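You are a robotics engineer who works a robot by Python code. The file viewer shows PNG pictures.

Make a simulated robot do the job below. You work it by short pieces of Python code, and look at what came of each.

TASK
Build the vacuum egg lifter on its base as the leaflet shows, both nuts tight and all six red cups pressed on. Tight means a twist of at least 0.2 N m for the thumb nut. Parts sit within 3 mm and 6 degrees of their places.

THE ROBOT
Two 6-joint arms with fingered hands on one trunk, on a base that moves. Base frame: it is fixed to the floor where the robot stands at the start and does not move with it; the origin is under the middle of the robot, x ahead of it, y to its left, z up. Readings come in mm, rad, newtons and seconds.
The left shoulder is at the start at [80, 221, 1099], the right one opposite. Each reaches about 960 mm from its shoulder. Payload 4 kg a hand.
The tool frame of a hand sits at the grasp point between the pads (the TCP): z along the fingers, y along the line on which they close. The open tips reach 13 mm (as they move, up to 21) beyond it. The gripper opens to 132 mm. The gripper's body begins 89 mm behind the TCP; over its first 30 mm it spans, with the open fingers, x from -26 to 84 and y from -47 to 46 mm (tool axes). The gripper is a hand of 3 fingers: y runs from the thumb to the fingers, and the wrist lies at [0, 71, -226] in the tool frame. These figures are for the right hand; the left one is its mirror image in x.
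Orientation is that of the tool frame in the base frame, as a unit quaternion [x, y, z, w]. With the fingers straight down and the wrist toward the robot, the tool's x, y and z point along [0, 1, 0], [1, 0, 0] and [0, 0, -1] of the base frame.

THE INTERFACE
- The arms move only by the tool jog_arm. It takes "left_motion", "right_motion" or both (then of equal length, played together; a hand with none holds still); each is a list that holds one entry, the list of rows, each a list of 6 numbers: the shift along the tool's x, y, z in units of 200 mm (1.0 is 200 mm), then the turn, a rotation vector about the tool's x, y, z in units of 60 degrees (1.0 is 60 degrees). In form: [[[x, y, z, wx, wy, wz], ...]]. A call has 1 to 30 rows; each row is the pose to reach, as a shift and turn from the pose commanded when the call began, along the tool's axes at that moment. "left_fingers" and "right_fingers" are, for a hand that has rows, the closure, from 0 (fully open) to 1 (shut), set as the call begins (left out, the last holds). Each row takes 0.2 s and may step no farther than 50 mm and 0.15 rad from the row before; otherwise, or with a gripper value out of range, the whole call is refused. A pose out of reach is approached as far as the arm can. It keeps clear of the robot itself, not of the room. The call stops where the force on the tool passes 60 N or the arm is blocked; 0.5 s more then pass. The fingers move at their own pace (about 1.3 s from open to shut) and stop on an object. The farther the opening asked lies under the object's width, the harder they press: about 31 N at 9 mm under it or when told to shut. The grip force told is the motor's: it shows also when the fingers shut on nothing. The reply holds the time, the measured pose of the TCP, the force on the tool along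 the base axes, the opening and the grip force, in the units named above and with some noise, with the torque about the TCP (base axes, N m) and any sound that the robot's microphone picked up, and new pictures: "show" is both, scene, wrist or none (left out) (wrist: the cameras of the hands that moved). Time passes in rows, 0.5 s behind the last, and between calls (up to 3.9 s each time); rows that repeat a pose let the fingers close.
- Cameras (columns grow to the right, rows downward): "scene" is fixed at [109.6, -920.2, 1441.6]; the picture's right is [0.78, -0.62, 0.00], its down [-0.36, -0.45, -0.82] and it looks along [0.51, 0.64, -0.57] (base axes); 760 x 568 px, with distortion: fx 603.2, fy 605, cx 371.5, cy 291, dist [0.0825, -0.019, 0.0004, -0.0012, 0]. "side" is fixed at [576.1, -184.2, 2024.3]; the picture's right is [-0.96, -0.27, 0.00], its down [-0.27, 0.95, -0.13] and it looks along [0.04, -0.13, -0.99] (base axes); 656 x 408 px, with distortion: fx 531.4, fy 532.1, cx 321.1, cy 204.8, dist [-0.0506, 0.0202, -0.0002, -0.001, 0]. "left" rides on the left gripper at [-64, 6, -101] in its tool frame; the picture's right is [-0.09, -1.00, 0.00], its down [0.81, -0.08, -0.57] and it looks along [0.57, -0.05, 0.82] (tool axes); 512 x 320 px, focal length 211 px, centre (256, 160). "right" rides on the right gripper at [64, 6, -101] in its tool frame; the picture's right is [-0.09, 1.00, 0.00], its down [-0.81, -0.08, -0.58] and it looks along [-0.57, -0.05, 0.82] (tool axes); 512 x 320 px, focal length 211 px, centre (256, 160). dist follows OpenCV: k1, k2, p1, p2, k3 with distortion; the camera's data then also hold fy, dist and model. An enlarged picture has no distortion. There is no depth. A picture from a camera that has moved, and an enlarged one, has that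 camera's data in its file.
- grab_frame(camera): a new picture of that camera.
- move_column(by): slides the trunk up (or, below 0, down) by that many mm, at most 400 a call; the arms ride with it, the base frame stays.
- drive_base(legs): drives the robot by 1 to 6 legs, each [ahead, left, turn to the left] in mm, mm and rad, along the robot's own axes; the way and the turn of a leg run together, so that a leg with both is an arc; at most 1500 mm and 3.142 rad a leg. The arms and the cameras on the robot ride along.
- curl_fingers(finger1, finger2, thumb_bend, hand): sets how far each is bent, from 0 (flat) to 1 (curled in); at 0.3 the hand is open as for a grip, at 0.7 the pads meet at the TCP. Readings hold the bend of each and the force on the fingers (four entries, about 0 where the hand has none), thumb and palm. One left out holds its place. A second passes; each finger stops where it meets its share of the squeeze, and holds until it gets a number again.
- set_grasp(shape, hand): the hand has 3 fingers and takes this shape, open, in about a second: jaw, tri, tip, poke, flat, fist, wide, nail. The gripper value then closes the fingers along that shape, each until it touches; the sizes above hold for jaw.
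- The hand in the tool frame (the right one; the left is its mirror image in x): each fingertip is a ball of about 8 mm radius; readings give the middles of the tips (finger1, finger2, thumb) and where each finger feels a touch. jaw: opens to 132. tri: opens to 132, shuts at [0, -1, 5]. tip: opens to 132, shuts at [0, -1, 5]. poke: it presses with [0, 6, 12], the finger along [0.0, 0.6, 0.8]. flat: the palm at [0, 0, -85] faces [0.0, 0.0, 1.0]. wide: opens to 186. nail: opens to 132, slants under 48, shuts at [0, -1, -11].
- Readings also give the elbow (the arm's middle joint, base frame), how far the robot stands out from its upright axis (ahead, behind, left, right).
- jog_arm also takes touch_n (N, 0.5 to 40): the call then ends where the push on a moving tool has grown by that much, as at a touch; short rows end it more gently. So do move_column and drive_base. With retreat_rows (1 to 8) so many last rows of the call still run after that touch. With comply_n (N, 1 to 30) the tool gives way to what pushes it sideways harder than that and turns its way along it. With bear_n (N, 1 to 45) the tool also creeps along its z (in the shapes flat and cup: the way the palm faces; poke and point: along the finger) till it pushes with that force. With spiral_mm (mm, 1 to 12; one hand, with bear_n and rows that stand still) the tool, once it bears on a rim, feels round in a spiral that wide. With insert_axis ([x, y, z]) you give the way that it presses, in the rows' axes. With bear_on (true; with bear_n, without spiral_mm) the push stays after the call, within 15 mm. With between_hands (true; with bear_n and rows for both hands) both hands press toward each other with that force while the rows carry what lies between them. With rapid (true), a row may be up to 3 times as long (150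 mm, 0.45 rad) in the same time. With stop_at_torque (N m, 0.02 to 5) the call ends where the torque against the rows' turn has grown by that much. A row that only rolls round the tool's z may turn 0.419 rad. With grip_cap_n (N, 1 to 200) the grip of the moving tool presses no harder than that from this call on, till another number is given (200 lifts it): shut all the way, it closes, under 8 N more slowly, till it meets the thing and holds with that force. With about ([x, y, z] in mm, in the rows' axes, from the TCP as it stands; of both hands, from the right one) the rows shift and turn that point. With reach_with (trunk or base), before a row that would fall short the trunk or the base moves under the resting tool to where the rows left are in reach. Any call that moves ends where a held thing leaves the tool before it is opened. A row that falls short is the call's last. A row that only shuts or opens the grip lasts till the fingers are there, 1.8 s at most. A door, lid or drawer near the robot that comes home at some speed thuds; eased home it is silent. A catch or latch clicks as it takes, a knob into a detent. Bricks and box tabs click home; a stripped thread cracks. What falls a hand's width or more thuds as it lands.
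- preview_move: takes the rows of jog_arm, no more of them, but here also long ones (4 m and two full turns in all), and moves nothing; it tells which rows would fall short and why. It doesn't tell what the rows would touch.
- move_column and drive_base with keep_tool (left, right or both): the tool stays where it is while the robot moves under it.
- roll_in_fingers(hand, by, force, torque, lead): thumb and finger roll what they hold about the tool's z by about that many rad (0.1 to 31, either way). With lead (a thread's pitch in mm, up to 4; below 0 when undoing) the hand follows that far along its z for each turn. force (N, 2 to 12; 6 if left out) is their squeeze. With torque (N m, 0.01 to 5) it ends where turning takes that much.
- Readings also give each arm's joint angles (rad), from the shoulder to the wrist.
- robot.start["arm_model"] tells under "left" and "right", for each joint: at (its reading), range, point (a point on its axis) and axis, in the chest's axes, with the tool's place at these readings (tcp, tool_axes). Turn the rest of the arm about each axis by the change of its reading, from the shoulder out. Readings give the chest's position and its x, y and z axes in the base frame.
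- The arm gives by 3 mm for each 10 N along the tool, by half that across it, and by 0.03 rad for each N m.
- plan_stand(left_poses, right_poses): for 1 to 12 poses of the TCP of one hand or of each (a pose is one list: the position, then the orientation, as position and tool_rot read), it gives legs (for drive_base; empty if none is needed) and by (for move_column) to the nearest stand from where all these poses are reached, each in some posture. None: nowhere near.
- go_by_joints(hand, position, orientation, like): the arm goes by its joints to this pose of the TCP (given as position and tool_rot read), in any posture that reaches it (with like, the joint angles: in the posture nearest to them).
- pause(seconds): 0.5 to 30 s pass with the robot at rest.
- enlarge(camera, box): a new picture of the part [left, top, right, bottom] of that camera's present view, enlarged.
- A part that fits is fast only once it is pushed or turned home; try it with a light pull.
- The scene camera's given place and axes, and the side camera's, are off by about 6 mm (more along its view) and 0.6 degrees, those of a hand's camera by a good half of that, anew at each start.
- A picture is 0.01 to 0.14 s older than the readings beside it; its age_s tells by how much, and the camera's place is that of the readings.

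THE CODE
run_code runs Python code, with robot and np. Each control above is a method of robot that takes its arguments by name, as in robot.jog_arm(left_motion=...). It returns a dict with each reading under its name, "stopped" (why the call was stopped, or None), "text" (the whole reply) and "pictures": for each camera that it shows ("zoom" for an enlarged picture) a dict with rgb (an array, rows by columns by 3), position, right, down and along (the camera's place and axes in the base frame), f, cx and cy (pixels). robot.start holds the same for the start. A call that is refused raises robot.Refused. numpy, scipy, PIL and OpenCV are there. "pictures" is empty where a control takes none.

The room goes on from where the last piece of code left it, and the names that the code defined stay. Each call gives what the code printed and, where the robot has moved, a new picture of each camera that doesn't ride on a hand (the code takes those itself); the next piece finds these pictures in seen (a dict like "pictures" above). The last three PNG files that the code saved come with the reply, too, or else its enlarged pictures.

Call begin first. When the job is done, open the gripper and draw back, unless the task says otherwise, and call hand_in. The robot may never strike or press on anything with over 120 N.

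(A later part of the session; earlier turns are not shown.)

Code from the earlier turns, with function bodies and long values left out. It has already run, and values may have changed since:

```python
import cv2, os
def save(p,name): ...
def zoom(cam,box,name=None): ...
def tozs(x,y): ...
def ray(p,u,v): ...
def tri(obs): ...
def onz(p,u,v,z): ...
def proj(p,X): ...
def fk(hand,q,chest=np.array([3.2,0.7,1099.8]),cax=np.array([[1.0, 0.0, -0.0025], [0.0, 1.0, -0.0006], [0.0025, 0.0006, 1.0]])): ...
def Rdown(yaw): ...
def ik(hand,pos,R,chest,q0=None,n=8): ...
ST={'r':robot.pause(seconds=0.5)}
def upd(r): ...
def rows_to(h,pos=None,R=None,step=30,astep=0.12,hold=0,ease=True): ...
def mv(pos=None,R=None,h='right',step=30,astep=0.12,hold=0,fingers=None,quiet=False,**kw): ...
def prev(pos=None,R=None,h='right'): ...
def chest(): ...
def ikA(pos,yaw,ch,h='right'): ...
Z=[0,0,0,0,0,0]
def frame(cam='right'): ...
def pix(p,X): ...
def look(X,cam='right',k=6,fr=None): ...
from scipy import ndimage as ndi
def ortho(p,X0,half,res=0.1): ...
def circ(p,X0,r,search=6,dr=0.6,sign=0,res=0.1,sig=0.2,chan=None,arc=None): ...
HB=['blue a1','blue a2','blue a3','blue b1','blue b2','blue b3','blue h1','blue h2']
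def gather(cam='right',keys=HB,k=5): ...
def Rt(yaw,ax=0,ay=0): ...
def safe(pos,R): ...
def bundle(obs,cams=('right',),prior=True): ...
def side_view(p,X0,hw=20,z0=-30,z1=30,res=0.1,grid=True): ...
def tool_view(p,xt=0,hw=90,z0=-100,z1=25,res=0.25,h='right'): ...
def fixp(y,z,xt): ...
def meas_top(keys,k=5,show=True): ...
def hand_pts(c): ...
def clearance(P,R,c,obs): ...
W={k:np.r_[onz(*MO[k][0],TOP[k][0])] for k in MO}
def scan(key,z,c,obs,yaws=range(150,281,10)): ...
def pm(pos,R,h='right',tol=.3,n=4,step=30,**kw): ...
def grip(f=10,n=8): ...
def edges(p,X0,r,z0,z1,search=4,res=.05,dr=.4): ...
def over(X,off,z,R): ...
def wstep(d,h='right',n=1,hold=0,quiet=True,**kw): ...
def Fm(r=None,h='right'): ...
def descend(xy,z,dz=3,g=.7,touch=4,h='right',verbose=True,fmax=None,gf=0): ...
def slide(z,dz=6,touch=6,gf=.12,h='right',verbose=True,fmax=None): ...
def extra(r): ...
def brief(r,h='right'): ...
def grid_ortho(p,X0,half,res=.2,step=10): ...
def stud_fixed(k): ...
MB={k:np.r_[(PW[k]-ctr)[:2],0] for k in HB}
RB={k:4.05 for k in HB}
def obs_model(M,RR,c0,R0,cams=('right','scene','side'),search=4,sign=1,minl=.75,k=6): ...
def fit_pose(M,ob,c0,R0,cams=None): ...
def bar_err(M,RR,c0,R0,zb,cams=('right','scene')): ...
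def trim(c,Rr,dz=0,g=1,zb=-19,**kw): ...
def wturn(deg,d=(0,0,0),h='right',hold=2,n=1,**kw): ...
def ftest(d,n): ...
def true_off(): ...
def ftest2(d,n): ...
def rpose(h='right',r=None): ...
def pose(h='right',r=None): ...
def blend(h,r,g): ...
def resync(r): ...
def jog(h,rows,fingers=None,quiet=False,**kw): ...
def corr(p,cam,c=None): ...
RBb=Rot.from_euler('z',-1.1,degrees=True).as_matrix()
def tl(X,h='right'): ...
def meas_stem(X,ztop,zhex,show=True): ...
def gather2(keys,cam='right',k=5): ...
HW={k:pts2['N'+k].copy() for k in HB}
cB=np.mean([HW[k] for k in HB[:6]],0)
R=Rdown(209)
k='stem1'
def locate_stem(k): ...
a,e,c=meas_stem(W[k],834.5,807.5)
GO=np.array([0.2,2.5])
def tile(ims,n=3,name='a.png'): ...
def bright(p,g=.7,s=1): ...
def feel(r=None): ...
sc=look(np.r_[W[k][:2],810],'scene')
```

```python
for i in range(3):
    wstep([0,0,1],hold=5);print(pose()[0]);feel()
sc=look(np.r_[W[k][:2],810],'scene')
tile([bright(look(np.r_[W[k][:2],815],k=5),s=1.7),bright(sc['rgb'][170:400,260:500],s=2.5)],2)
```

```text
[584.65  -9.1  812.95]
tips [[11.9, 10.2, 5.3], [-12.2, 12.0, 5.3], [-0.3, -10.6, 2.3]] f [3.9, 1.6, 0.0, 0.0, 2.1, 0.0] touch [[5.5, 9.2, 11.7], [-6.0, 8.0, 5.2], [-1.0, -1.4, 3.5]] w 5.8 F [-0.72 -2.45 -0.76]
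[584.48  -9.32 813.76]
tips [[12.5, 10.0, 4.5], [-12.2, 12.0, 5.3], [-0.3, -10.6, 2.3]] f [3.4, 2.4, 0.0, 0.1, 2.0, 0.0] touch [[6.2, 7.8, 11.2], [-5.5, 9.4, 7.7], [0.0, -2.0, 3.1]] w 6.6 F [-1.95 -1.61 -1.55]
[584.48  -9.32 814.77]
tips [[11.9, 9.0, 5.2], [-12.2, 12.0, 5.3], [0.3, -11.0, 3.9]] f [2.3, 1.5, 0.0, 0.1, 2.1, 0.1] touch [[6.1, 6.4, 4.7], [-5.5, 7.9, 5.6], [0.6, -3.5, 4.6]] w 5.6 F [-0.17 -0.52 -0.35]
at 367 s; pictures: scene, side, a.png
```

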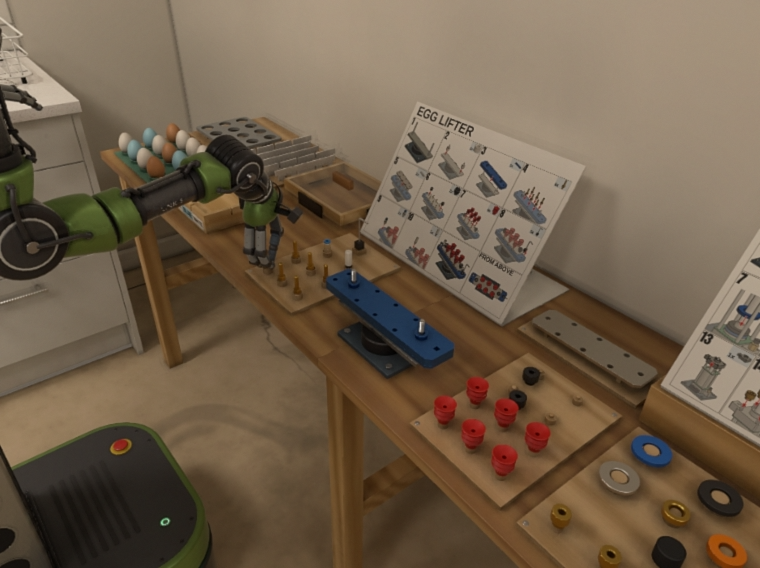

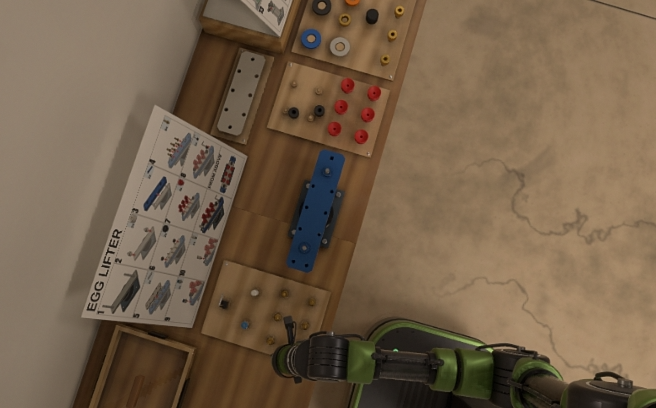

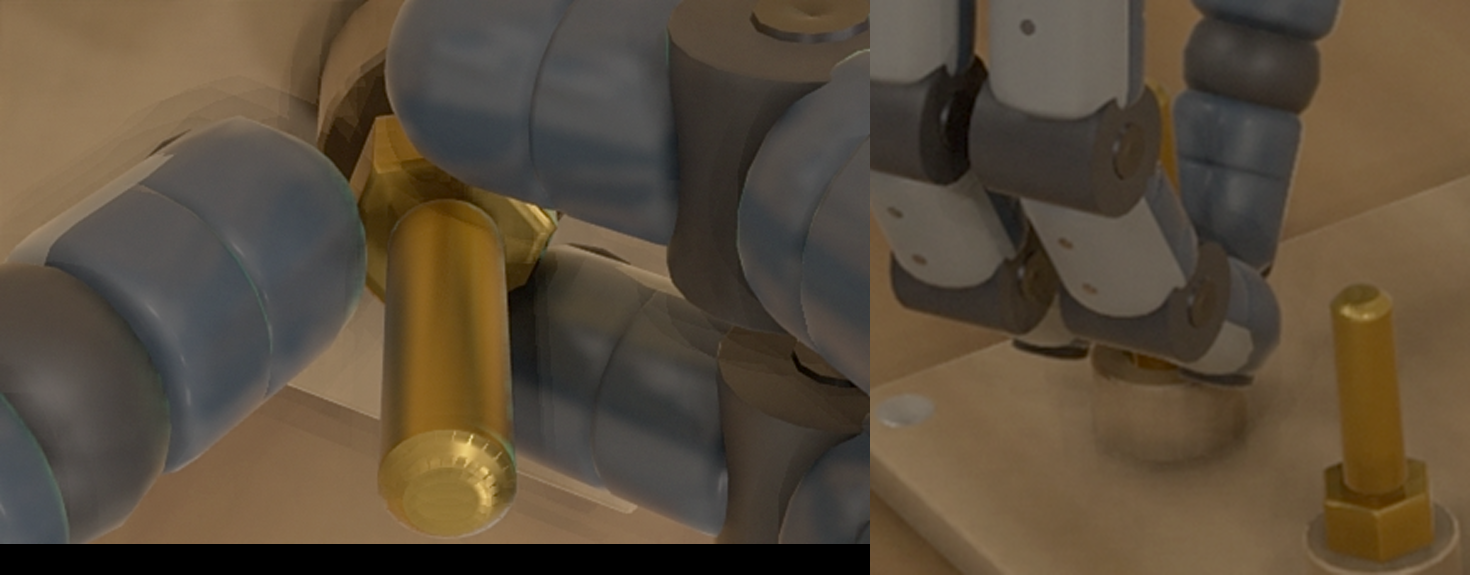

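```python
r=jog('right',[Z]*6,fingers=1,grip_cap_n=8,quiet=True);feel()
i1=bright(look(np.r_[W[k][:2],815],k=5))
wstep([0,0,6],n=3,hold=2);feel()
wstep([0,0,16],n=4,hold=2);feel()
P,Rm=pose()
sc=look(P+[0,0,-10],'scene')
tile([i1,bright(look(P+[0,0,0],k=4)),side_view(sc,P+Rm@[0,2.5,0],25,-35,30)],3)
```

```text
tips [[12.4, 8.1, 5.0], [-12.1, 11.5, 4.8], [0.0, -10.0, 3.1]] f [3.0, 2.6, 0.0, 0.1, 4.0, 0.1] touch [[6.4, 4.8, 4.3], [-5.8, 8.2, 4.9], [0.8, -2.7, 4.0]] w 4.8 F [-0.28 -0.35 -0.23]
tips [[12.4, 8.1, 5.0], [-12.1, 11.5, 4.8], [0.0, -10.0, 3.1]] f [2.9, 2.6, 0.0, 0.0, 4.2, 0.0] touch [[6.0, 4.8, 5.4], [-6.3, 7.6, 4.9], [1.5, -2.7, 4.2]] w 4.8 F [ 0.11  0.08 -0.01]
tips [[12.4, 8.1, 5.0], [-12.1, 11.5, 4.8], [0.0, -10.0, 3.1]] f [2.7, 3.0, 0.0, 0.0, 4.2, 0.1] touch [[6.5, 5.8, 4.6], [-5.5, 7.8, 4.8], [-0.2, -2.7, 3.6]] w 4.8 F [-0.31  0.08 -0.26]
at 371 s; pictures: scene, side, a.png
```

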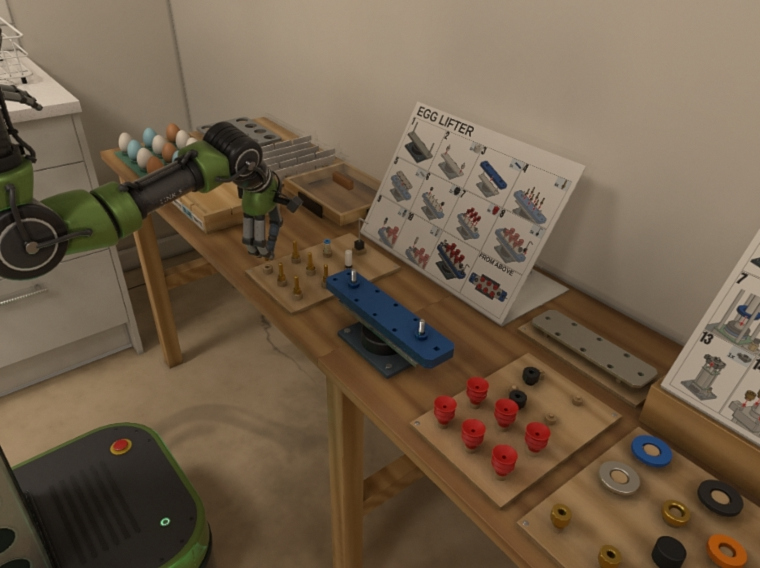

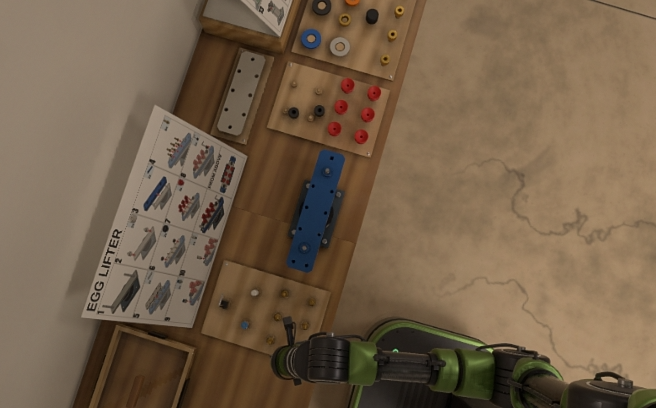

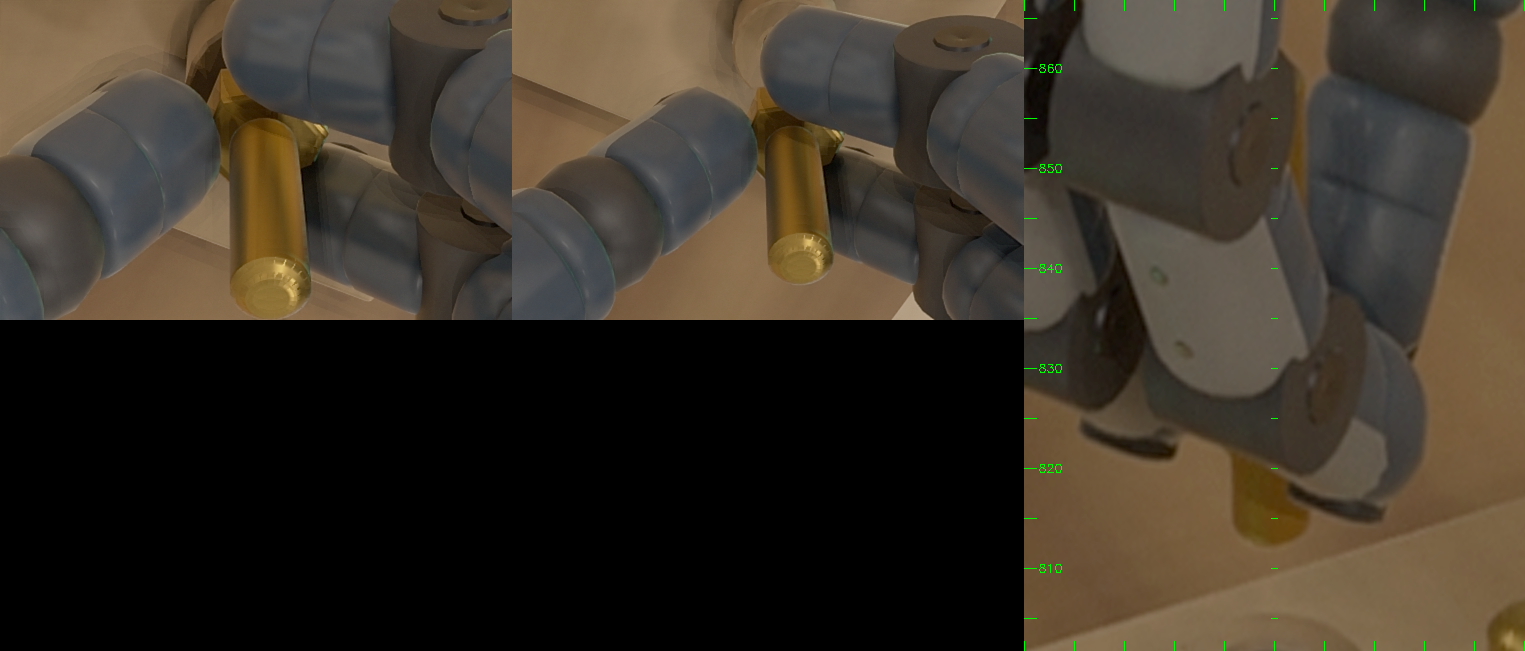

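```python
def plane_of(p,A,B,r,search=3,n=2,dr=.3):
    """plane through the camera and a cylinder's axis, expected between world points A and B; returns (normal, point, offsets, vis)"""
    A=np.array(A,float);B=np.array(B,float);C=p['position'];ax=(B-A)/np.linalg.norm(B-A);L=np.linalg.norm(B-A)
    rt=np.cross(ax,(A+B)/2-C);rt/=np.linalg.norm(rt);res=.04
    s=np.arange(-r-search-1,r+search+1,res);t=np.arange(0,L,.1)
    X=A+t[:,None,None]*ax+s[None,:,None]*rt;uv=pix(p,X)-.5
    im=cv2.remap(p['rgb'],uv[...,0].astype(np.float32),uv[...,1].astype(np.float32),cv2.INTER_CUBIC).astype(float)
    lg=np.log(im+8);ch=np.dstack([lg.mean(2)*.5,1.5*(lg[...,0]-lg[...,2]),1.5*(lg[...,1]-lg[...,2])])
    g=np.linalg.norm(ndi.gaussian_filter(ch,(2,2.5,0),order=(0,1,0)),axis=2);g=np.sqrt(g)
    best=(0,);tt=(t-L/2)
    for sl in (np.arange(-.2,.2001,.004) if n==2 else [0]):
        gs=ndi.map_coordinates(g,[np.arange(len(t))[:,None]+0*s[None],np.arange(len(s))[None]+(sl*tt/res)[:,None]],order=1).mean(0)
        for w in range(int(2*(r-dr)/res),int(2*(r+dr)/res)+1):
            sc=gs[:-w]*gs[w:];i=sc.argmax()
            if sc[i]>best[0]: best=(sc[i],i,w,sl)
    _,i,w,sl=best;off=(s[i]+s[i+w])/2
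    A2=A+rt*(off-sl*L/2);B2=B+rt*(off+sl*L/2);nn=np.cross(B2-A2,A2-C);nn/=np.linalg.norm(nn)
    vis=(255*(im.clip(0,255)/255)**.7).astype(np.uint8)
    for j in range(0,len(t),4):
        for ii in(i,i+w): vis[j,int(np.clip(round(ii+sl*tt[j]/res),0,len(s)-1))]=(0,255,0)
    return dict(n=nn,A=A2,B=B2,off=off,sl=sl,r=w*res/2,vis=vis)
def T2W(v,h='right'):
    P,Rm=pose(h);return P+Rm@np.array(v,float)
def hole_by_hand(key,avoid=(),M=None):
    ks={a:MB[a] for a in HB if a not in avoid and a!=key and np.linalg.norm(MB[a]-MB[key])<115}
    ob,_=obs_model(ks,RB,cB,RBb,['right'],search=3,k=6)
    d=np.array([o[4]-(cB+RBb@MB[o[1]]) for o in ob]);print('  holes',[o[1][5:] for o in ob],d[:,:2].round(1).tolist())
    return ob
wstep([0,0,95],n=4)
R=Rdown(209);key='blue b2';OFF=np.array([0.,2.3]);LT=22.8
mv(over(HW[key],OFF,932,R),R)
mv(over(HW[key],OFF,855.5+LT+4,R),R,step=10,hold=1);feel()
ob=hole_by_hand(key)
a=look(T2W([0,2,-5]),k=4)
pl=plane_of(a,T2W([0,2.3,-15]),T2W([0,2.3,-1]),3.8);print(tl(pl['A']),tl(pl['B']),pl['r'])
sc=look(HW[key]+[0,0,5],'scene')
ps=plane_of(sc,T2W([0,2.3,LT-4]),T2W([0,2.3,LT-1]),3.8,n=1);print(tl(ps['B']),ps['r'])
ch=circ(sc,HW[key],4.05,3,dr=.2,sign=1);print(ch['X']-HW[key],ch['inl'])
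tile([bright(a),bright(sc['rgb'][170:400,260:500],s=2),pl['vis'],ps['vis'],ch['vis']],3)
```

```text
r t375 p [ 650.49 -318.36  931.37] yaw 209.0 z [    0     2 -1000] F [0.2, -0.1, -0.6] w 4.8 g 6.2  
r t376 p [ 650.07 -318.24  882.65] yaw 209.0 z [    0     1 -1000] F [1.0, -0.7, -1.1] w 4.8 g 5.6  
tips [[12.4, 8.1, 5.0], [-12.1, 11.5, 4.8], [0.0, -10.0, 3.1]] f [2.6, 3.1, 0.0, 0.1, 4.1, 0.1] touch [[6.4, 4.9, 5.1], [-5.9, 7.9, 4.7], [-0.6, -3.2, 4.1]] w 4.8 F [ 1.  -0.7 -1.1]
  holes ['a1', 'a3', 'b1', 'b3'] [[0.5, -0.3], [0.6, -0.5], [0.8, -0.4], [1.0, -0.4]]
[ -0.03   3.56 -15.  ] [-0.03  3.4  -1.  ] 4.0200000000000005
[-1.63  2.86 21.8 ] 3.68
[-0.02  0.17  0.  ] 0.8222222222222222
at 377 s; pictures: scene, side, a.png
```

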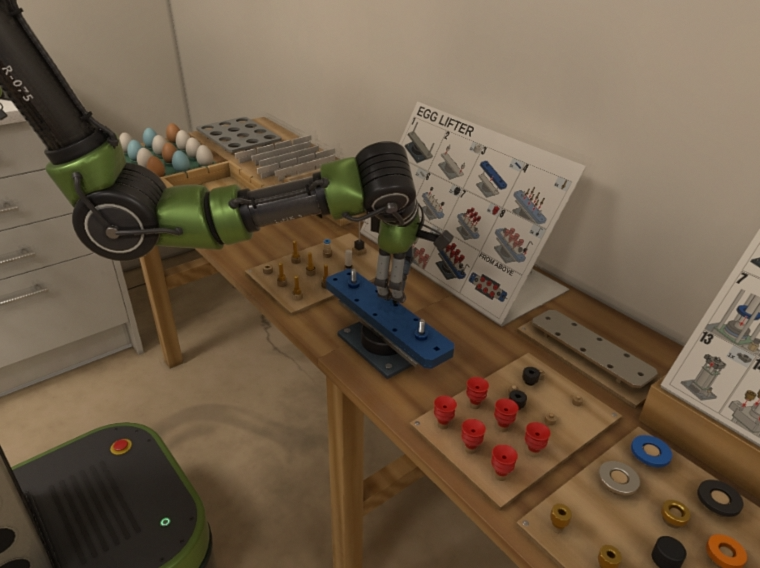

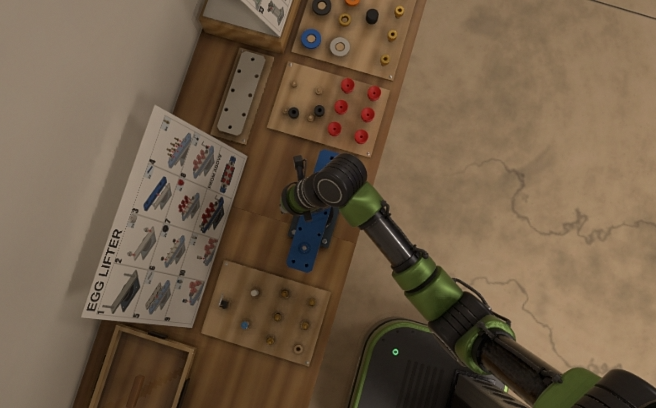

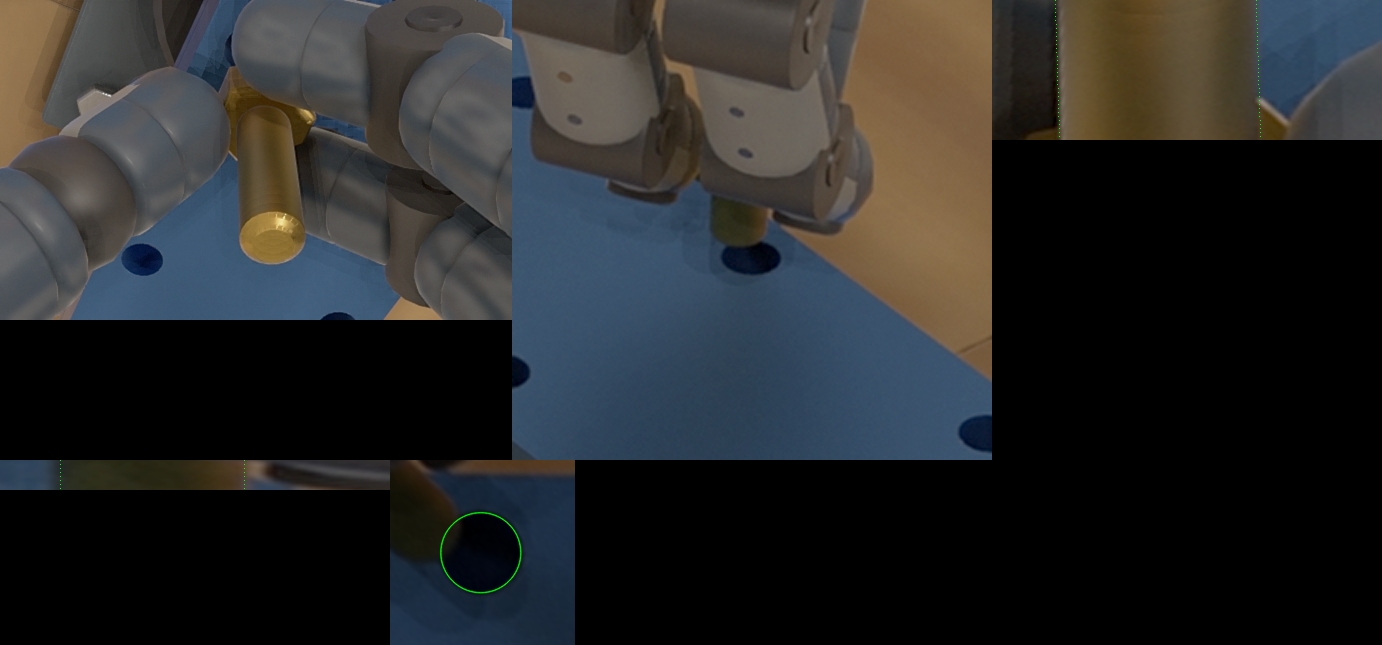

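```python
FILLED=set()
def hole_hand(key):
    ks={a:MB[a] for a in HB if a not in FILLED and a!=key and np.linalg.norm(MB[a]-MB[key])<115}
    ob,_=obs_model(ks,RB,cB,RBb,['right'],search=3,k=6)
    if len(ob)>=4:
        c,Rr,e,n=fit_pose(MB,ob,cB,RBb);return c+Rr@MB[key],len(ob)
    if not ob: return HW[key].copy(),0
    w=np.array([1/np.linalg.norm(MB[o[1]]-MB[key])**2 for o in ob])
    return HW[key]+w@np.array([o[4]-(cB+RBb@MB[o[1]]) for o in ob])/w.sum(),len(ob)
def pin_err(key,LT,shaft=(-15,-1,3.9),y0=3,rp=3.75,show=False,pinz=(4,1)):
    Hh,n=hole_hand(key)
    a=look(T2W([0,2,-5]),k=4)
    pl=plane_of(a,T2W([0,y0,shaft[0]]),T2W([0,y0,shaft[1]]),shaft[2])
    sc=look(HW[key]+[0,0,5],'scene')
    ps=plane_of(sc,T2W([0,y0,LT-pinz[0]]),T2W([0,y0,LT-pinz[1]]),rp,n=1,dr=.2)
    zt=T2W([0,y0,LT])[2]
    A=np.array([pl['n'][:2],ps['n'][:2]])
    b=[pl['n']@(np.r_[Hh[:2],zt]-pl['A']),ps['n']@(np.r_[HW[key][:2],zt]-ps['A'])]
    d=np.linalg.solve(A,b)
    print('  d',d,'tip z %.1f'%zt,'holes',n,Hh-HW[key],'shaft y %.2f slope %.3f r %.2f'%(tl(pl['B'])[1],pl['sl'],pl['r']),'pin r %.2f'%ps['r'])
    VIS[:]=[bright(a),bright(sc['rgb'][170:400,260:500],s=2),pl['vis'],ps['vis']]
    return d
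VIS=[]
def servo(key,LT,n=4,tol=.4,**kw):
    for i in range(n):
        d=pin_err(key,LT,**kw)
        if np.linalg.norm(d)<tol: return True
        if np.linalg.norm(d)>6: print('too far');return False
        wstep([*d,0],hold=1)
    return np.linalg.norm(pin_err(key,LT,**kw))<tol*1.6
ok=servo(key,LT);print(ok);tile(VIS,2)
```

```text
d [ 1.86 -0.9 ] tip z 859.8 holes 4 [ 0.8  -0.48  0.3 ] shaft y 3.40 slope 0.012 r 4.02 pin r 3.62
  d [ 0.18 -0.18] tip z 859.5 holes 4 [ 0.98 -0.74  0.4 ] shaft y 3.40 slope 0.012 r 4.02 pin r 3.70
True
at 377 s; pictures: scene, side, a.png
```

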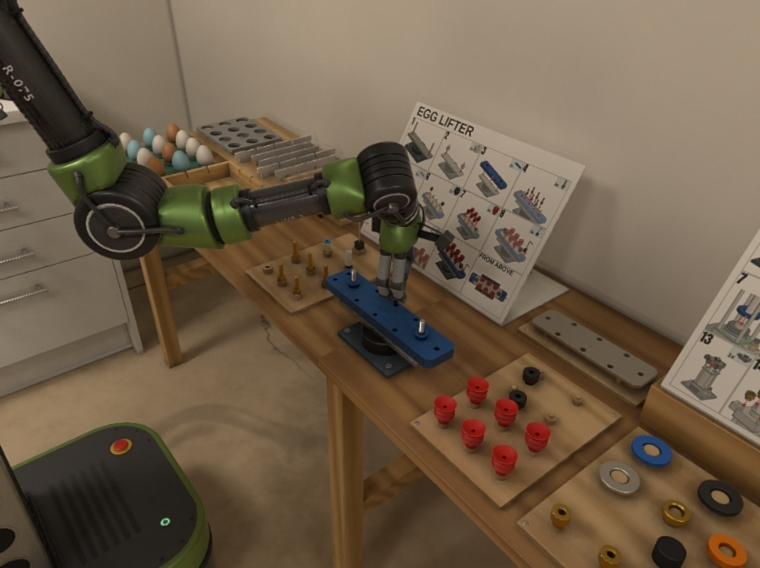

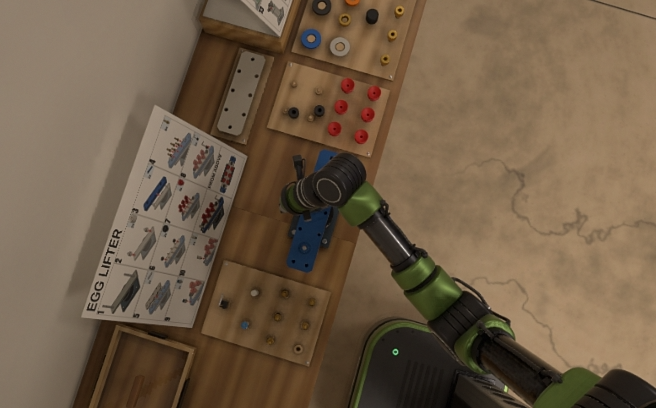

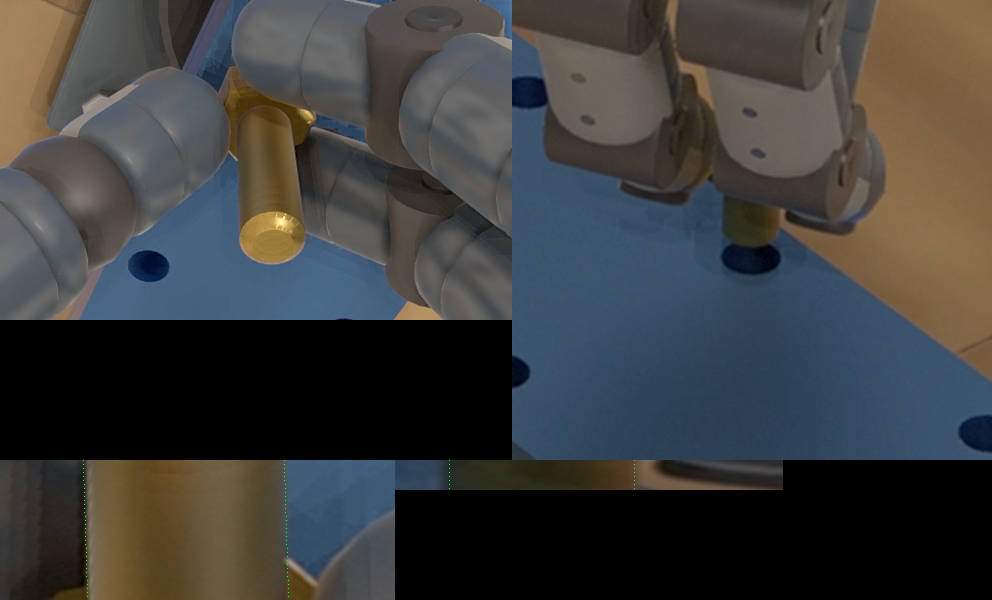

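```python
def views(X,k=4):
    sc=look(X,'scene');return [bright(look(T2W([0,2,-3]),k=k)),bright(sc['rgb'][160:400,250:510],s=1.6)]
def insert(zend,dz=1.5,fmax=1.5,gf=.15):
    for i in range(20):
        P,_=pose()
        if P[2]<zend+.3: return True
        f=Fm();f=f[:2] if np.linalg.norm(f[:2])>.8 and 'right_mean force' in ST['r'] else np.zeros(2)
        r=wstep([*np.clip(gf*f,-.5,.5),-min(dz,P[2]-zend)],hold=3);print('  z %.1f'%pose()[0][2],Fm(),r['right_width'],r['right_finger forces'])
        if r['stopped'] or Fm()[2]>fmax: return False
ok=insert(869.5);print(ok);feel()
tile(views(HW[key]+[0,0,5]),2)
```

```text
z 880.7 [-0.01  0.2  -0.27] 5.1 [2.5, 3.2, 0.0, 0.0, 3.9, 0.0]
  z 879.0 [ 0.25 -0.4  -0.33] 3.8 [2.7, 3.3, 0.0, 0.0, 4.3, 0.1]
  z 877.0 [-0.06 -0.57 -0.06] 4.2 [2.9, 3.2, 0.1, 0.0, 4.3, 0.0]
  z 875.3 [ 0.17 -0.61  0.95] 4.2 [3.0, 3.1, 0.0, 0.0, 4.2, 0.0]
  z 873.8 [ 0.18 -0.8  -0.33] 3.9 [3.1, 3.2, 0.1, 0.0, 4.3, 0.0]
  z 872.1 [-0.03 -0.22  0.07] 4.3 [3.4, 3.2, 0.0, 0.1, 4.6, 0.1]
  z 870.7 [-0.02  0.23 -0.16] 4.3 [3.1, 3.2, 0.0, 0.1, 4.7, 0.1]
  z 869.4 [-0.34 -0.32  0.03] 4.3 [3.9, 3.3, 0.1, 0.0, 4.7, 0.0]
True
tips [[12.2, 7.8, 5.0], [-12.1, 11.5, 4.8], [0.0, -10.0, 3.1]] f [3.9, 3.3, 0.1, 0.0, 4.7, 0.0] touch [[6.9, 4.3, 7.2], [-6.1, 6.7, 4.5], [-0.1, -2.9, 4.2]] w 4.3 F [-0.34 -0.32  0.03]
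at 384 s; pictures: scene, side, a.png
```

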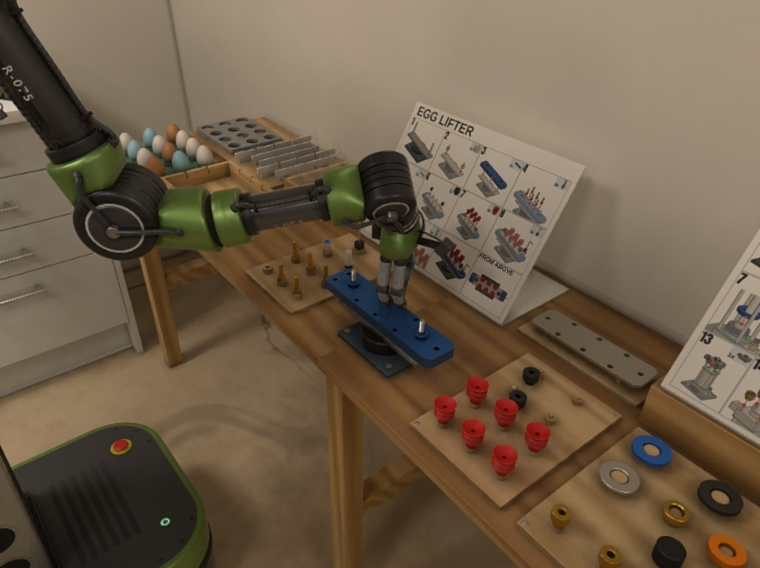

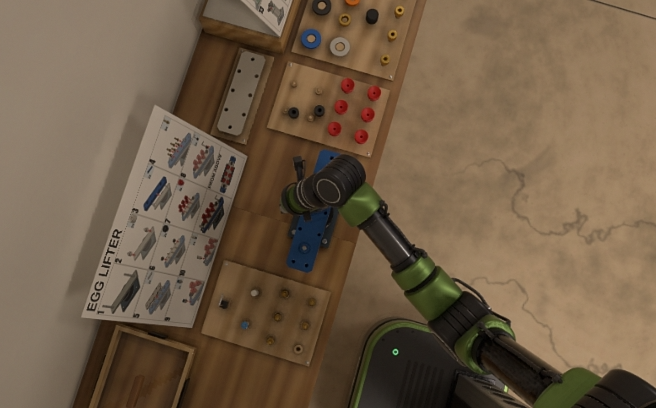

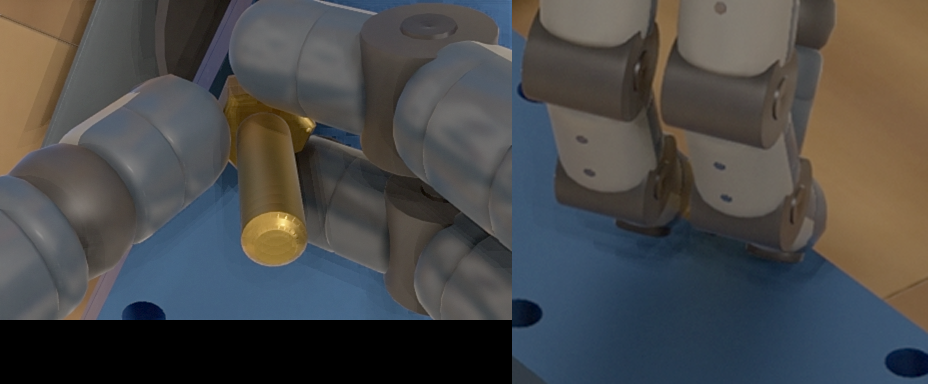

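```python
jog('right',[Z]*3,fingers=.84)
wstep([0,0,12],n=3,hold=1)
a=look(np.r_[HW[key][:2],866],k=4)
wstep([0,0,50],n=3,hold=1)
X=np.r_[HW[key][:2],870]
tile([bright(a),grid_ortho(a,np.r_[HW[key][:2],863.5],12,.06,100),side_view(look(X,'scene'),X,20,-22,28)],3)
```

```text
r t386 p [ 651.77 -319.43  869.4 ] yaw 208.9 z [   -1     5 -1000] F [0.1, 0.03, 0.35] w 22.3 g 0.0
at 388 s; pictures: scene, side, a.png
```

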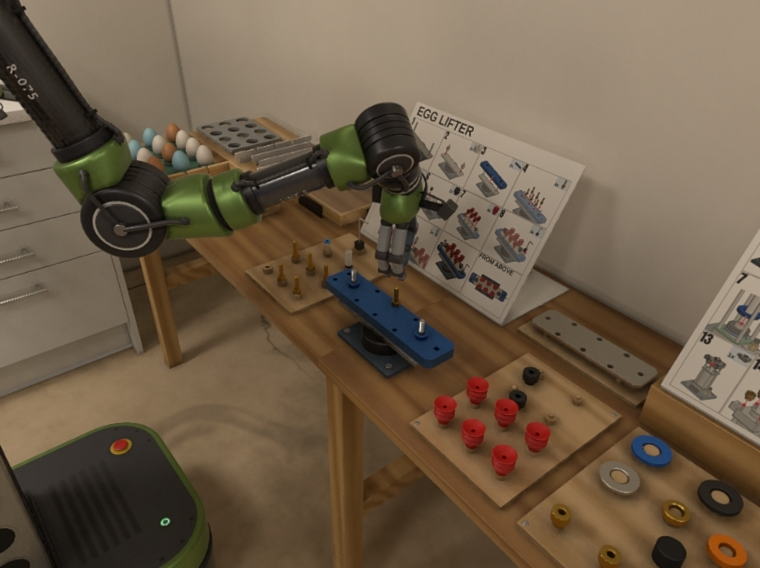

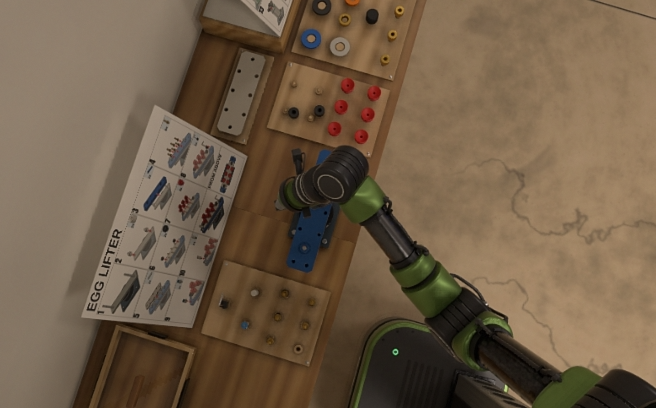

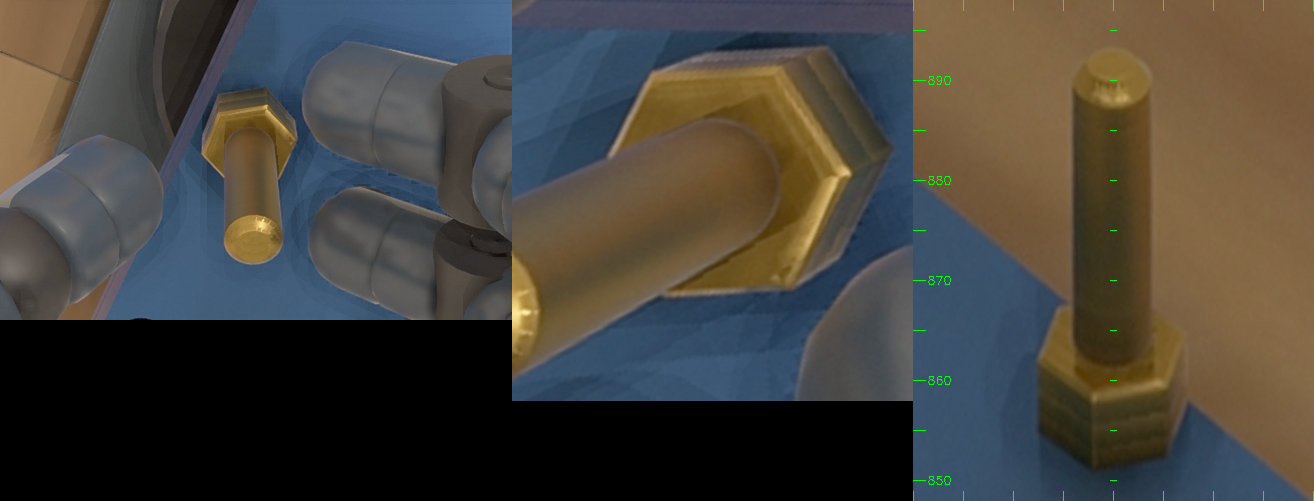

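```python
FILLED.add(key)
GO=np.array([0.,3.])
R1=Rdown(182.6)
Hh=HW[key]+[.9,-.6,0]
mv(over(Hh,GO,905,R1),R1,quiet=True);mv(over(Hh,GO,869.5,R1),R1,step=8,quiet=True,hold=1)
r=grip(6,10);v1=views(HW[key]+[0,0,5])
R=Rdown(209);mv(over(Hh,GO,869.7,R),R,astep=.06,hold=2);feel();v2=views(HW[key]+[0,0,5])
jog('right',[Z]*3,fingers=.84)
wstep([0,0,12],n=3,hold=1)
a=look(np.r_[HW[key][:2],866],k=4)
wstep([0,0,50],n=3,hold=1)
tile(v1+v2+[bright(a),grid_ortho(a,np.r_[HW[key][:2],863.5],12,.06,100)],2)
```

```text
r t394 p [ 651.98 -319.86  869.58] yaw 182.6 z [    0     0 -1000] F [-0.25, -0.39, 1.5] w 3.4 g 4.8  
[[12.3, 7.4, 4.0], [-12.8, 7.8, 3.9], [0.6, -9.0, 2.6]] [2.7, 2.0, 0.0, 0.0, 2.7, 0.0] [('right_touch', [[6.5, 3.8, 8.7], [-6.0, 6.2, 9.2], [-0.7, -3.1, 7.6]])]
r t396 p [ 651.3  -318.71  870.16] yaw 209.0 z [    0    -1 -1000] F [0.26, -0.74, 2.64] w 3.4 g 5.7  
tips [[12.3, 7.4, 4.0], [-12.4, 6.6, 4.0], [0.6, -9.0, 2.6]] f [3.4, 2.0, 0.0, 0.0, 2.8, 0.1] touch [[6.9, 5.0, 10.7], [-6.1, 6.4, 8.6], [-0.8, -2.5, 7.5]] w 3.4 F [ 0.26 -0.74  2.64]
r t398 p [ 651.3  -318.71  870.16] yaw 209.0 z [    0    -1 -1000] F [0.06, -0.42, 0.87] w 21.9 g 0.0
at 400 s; pictures: scene, side, a.png
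```

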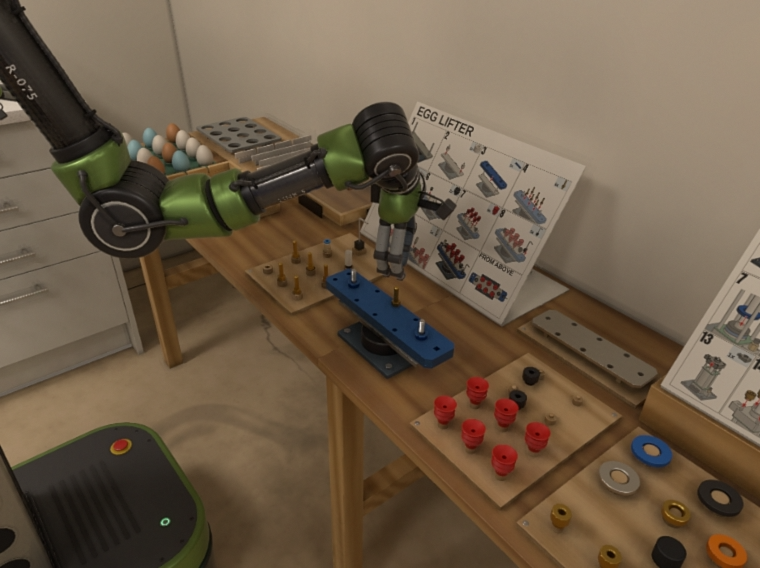

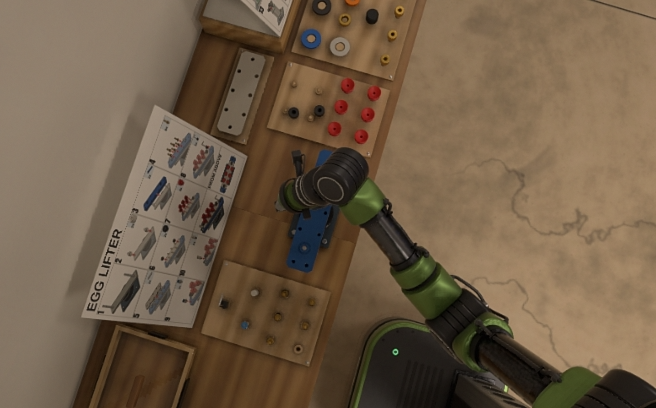

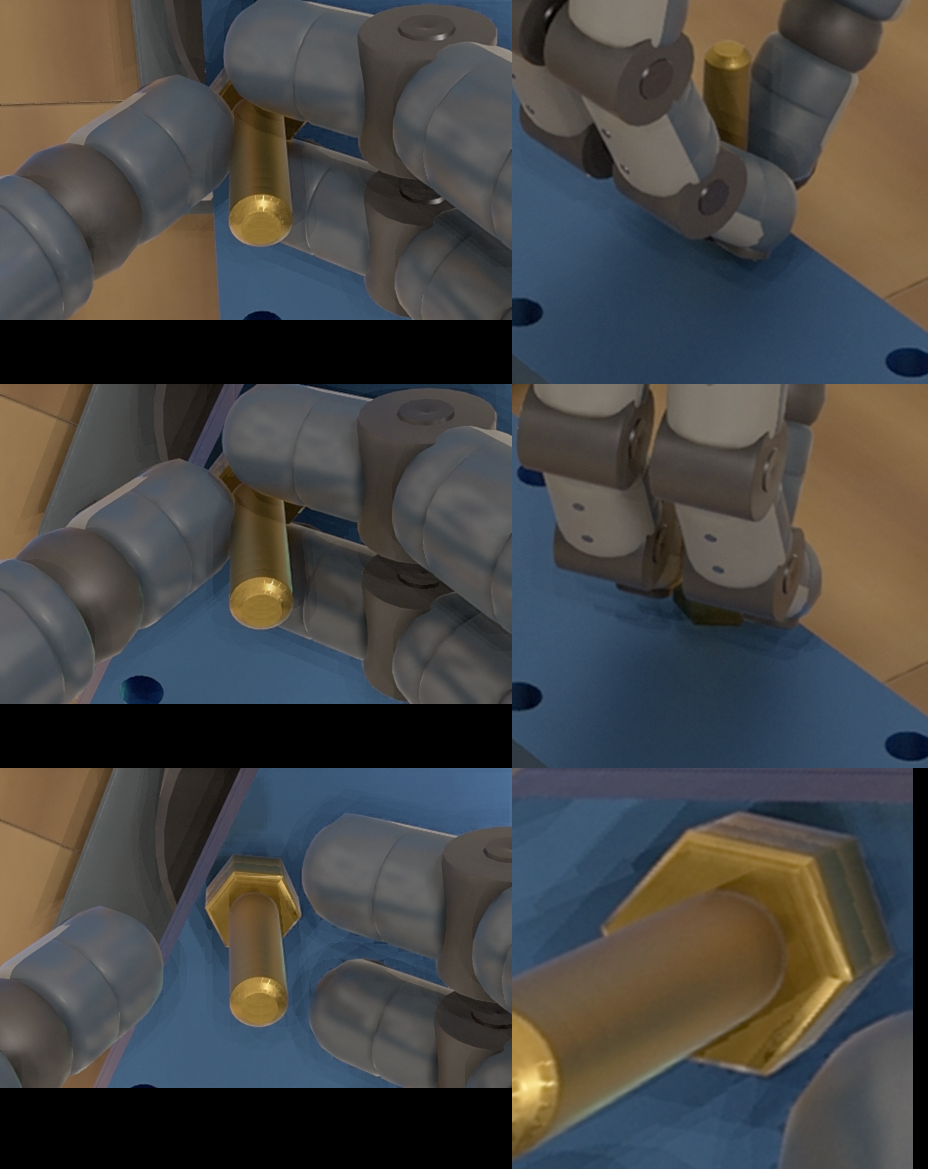

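```python
GO=np.array([0.,2.5])
def pick_stem(k,yaw=209,zg=811.5):
    global R
    R=Rdown(yaw);P,_=pose()
    if np.linalg.norm(P[:2]-W[k][:2])>10:
        if P[2]<925: mv([P[0],P[1],930],quiet=True)
        mv(over(W[k],GO,930,R),R,fingers=.82,quiet=True)
    a,e,c,c2=locate_stem(k)
    est=[x['X'][:2] for x in(c,c2) if x['inl']>.55 and np.linalg.norm(x['X'][:2]-W[k][:2])<2.5]
    X=np.mean(est,0) if est else W[k][:2].copy()
    X=X+e['rt'][:2]*((e['X'][:2]-X)@e['rt'][:2])
    print('stem at',X,'was',W[k][:2])
    mv(over(X,GO,zg,R),R,step=8,hold=1,touch_n=4,quiet=True)
    jog('right',[Z]*10,fingers=1,grip_cap_n=5,quiet=True);feel()
    v=[bright(look(T2W([0,2,-3]),k=4))]
    for i in range(4):
        wstep([0,0,1],hold=4)
    feel();v.append(bright(look(T2W([0,2,-3]),k=4)))
    jog('right',[Z]*5,fingers=1,grip_cap_n=8,quiet=True);feel();v.append(bright(look(T2W([0,2,-3]),k=4)))
    return v
v=pick_stem('stem2');tile(v,3)
```

```text
shaft [581.19 -64.78 834.5 ] 3.8000000000000003 top [580.77 -64.34 834.5 ] 2.63 0.6666666666666666
holder [581.05 -64.82 799.5 ] 9.4 0.7111111111111111
stem at [581.05 -64.51] was [580.44 -65.17]
tips [[11.2, 11.2, 5.1], [-11.8, 11.4, 5.4], [-0.1, -11.6, 3.8]] f [3.5, 2.0, 0.0, 0.1, 2.4, 0.0] touch [[6.7, 7.8, 10.0], [-5.9, 8.7, 5.5], [-2.6, -3.6, 4.2]] w 6.3 F [-0.39 -0.43  0.28]
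tips [[12.9, 8.7, 5.1], [-11.8, 10.3, 5.2], [-0.4, -11.0, 3.6]] f [3.0, 1.9, 0.1, 0.0, 2.9, 0.0] touch [[6.0, 5.9, 5.2], [-5.6, 8.0, 5.1], [0.4, -3.5, 3.8]] w 6.0 F [-1.   -0.39 -0.22]
tips [[12.2, 7.8, 4.9], [-12.6, 10.4, 3.7], [0.5, -10.4, 4.5]] f [4.5, 2.8, 0.1, 0.0, 5.6, 0.1] touch [[7.6, 4.9, 4.7], [-6.1, 7.1, 4.1], [1.0, -2.9, 4.0]] w 4.6 F [-0.27 -0.11 -0.22]
at 415 s; pictures: scene, side, a.png
```

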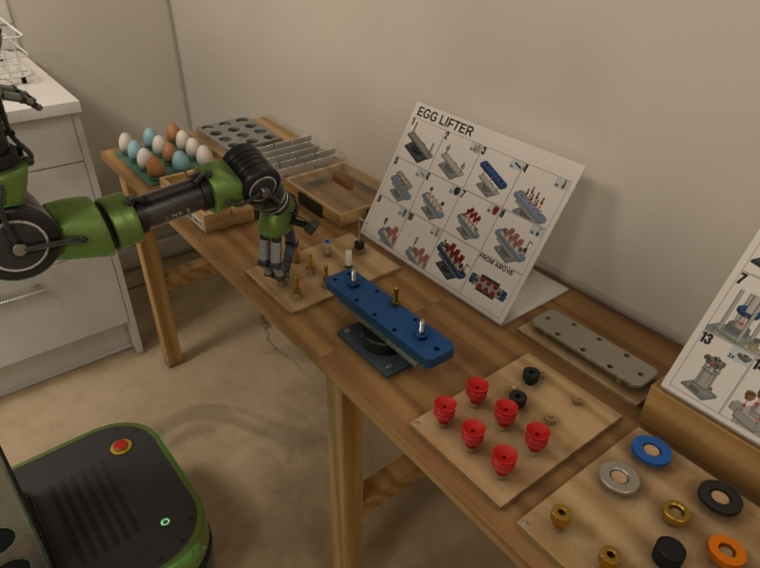

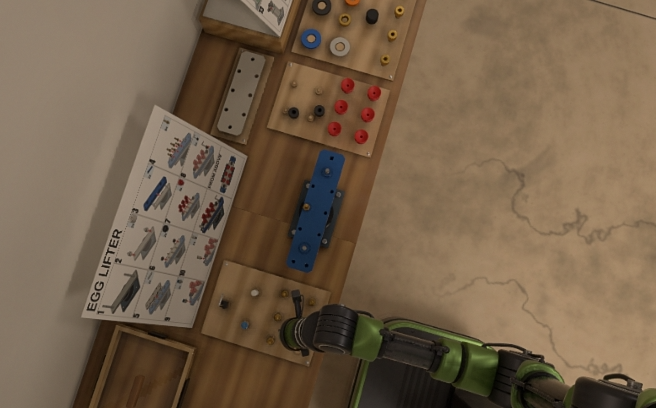

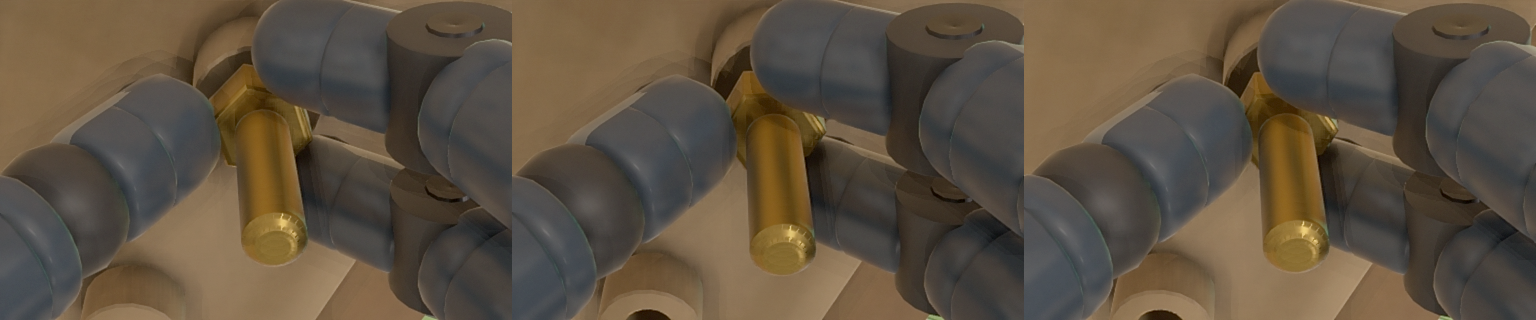

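```python
def held3():
    f=ST['r']['right_finger forces'];return min(f[0],f[1],f[4])>.8
def hover_stem(key,yaw=209,LT=22.6):
    global R
    wstep([0,0,6],n=3);wstep([0,0,16],n=4);P,_=pose();mv([P[0],P[1],932],quiet=True)
    R=Rdown(yaw)
    mv(over(HW[key],(-1.3,3.3),932,R),R,quiet=True)
    mv(over(HW[key],(-1.3,3.3),855.5+LT+4,R),R,step=10,hold=1,quiet=True);feel()
    ok=held3() and servo(key,LT);print('servo',ok);return ok
def release_stem(key,c=.84):
    jog('right',[Z]*3,fingers=c,quiet=True);FILLED.add(key)
    wstep([0,0,12],n=3,hold=1);a=look(np.r_[HW[key][:2],866],k=4)
    wstep([0,0,50],n=3,hold=1);X=np.r_[HW[key][:2],870]
    return [bright(a),side_view(look(X,'scene'),X,20,-22,28)]
key='blue b1'
ok=hover_stem(key);v=VIS[:2]
if ok:
    ok=insert(869.8);v+=views(HW[key]+[0,0,5]);feel()
tile(v,2)
```

```text
tips [[11.6, 9.0, 5.5], [-12.6, 10.4, 3.7], [0.5, -10.4, 4.5]] f [3.5, 2.9, 0.0, 0.0, 4.2, 0.1] touch [[5.8, 5.5, 5.1], [-5.6, 7.6, 5.2], [-0.7, -3.4, 4.3]] w 3.9 F [-0.1 -0.7  0.4]
  d [-1.35  0.26] tip z 859.9 holes 2 [ 0.21 -0.59  0.  ] shaft y 3.32 slope 0.032 r 4.08 pin r 3.54
  d [-0.14 -0.15] tip z 859.8 holes 2 [-0.11  0.01  0.  ] shaft y 3.29 slope 0.036 r 4.08 pin r 3.54
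servo True
  z 881.1 [ 0.54 -0.11 -0.1 ] 3.9 [3.5, 3.0, 0.0, 0.0, 4.2, 0.0]
  z 879.8 [ 0.14  0.25 -0.16] 3.9 [3.5, 2.8, 0.0, 0.0, 4.1, 0.0]
  z 878.2 [ 0.21 -0.16 -0.54] 3.9 [3.6, 2.9, 0.1, 0.1, 4.0, 0.0]
  z 876.6 [ 0.22  0.   -0.41] 3.9 [3.6, 2.9, 0.1, 0.0, 4.1, 0.0]
  z 875.0 [-0.13  0.24 -0.03] 3.9 [3.6, 2.8, 0.0, 0.1, 4.2, 0.0]
  z 873.4 [-0.18  0.14  0.04] 4.1 [3.4, 2.7, 0.1, 0.1, 4.1, 0.0]
  z 871.9 [-0.15  0.9  -0.35] 4.1 [3.4, 2.6, 0.0, 0.0, 4.3, 0.0]
  z 870.4 [ 0.77  0.67 -0.15] 4.1 [3.4, 2.4, 0.1, 0.0, 4.5, 0.0]
  z 869.6 [0.6  0.3  0.35] 4.1 [3.7, 2.5, 0.1, 0.0, 4.2, 0.0]
tips [[11.6, 9.0, 5.5], [-12.6, 10.4, 3.7], [0.5, -10.4, 4.5]] f [3.7, 2.5, 0.1, 0.0, 4.2, 0.0] touch [[6.9, 6.0, 5.5], [-5.4, 6.8, 4.6], [0.1, -3.4, 3.9]] w 4.1 F [0.6  0.3  0.35]
at 431 s; pictures: scene, side, a.png
```

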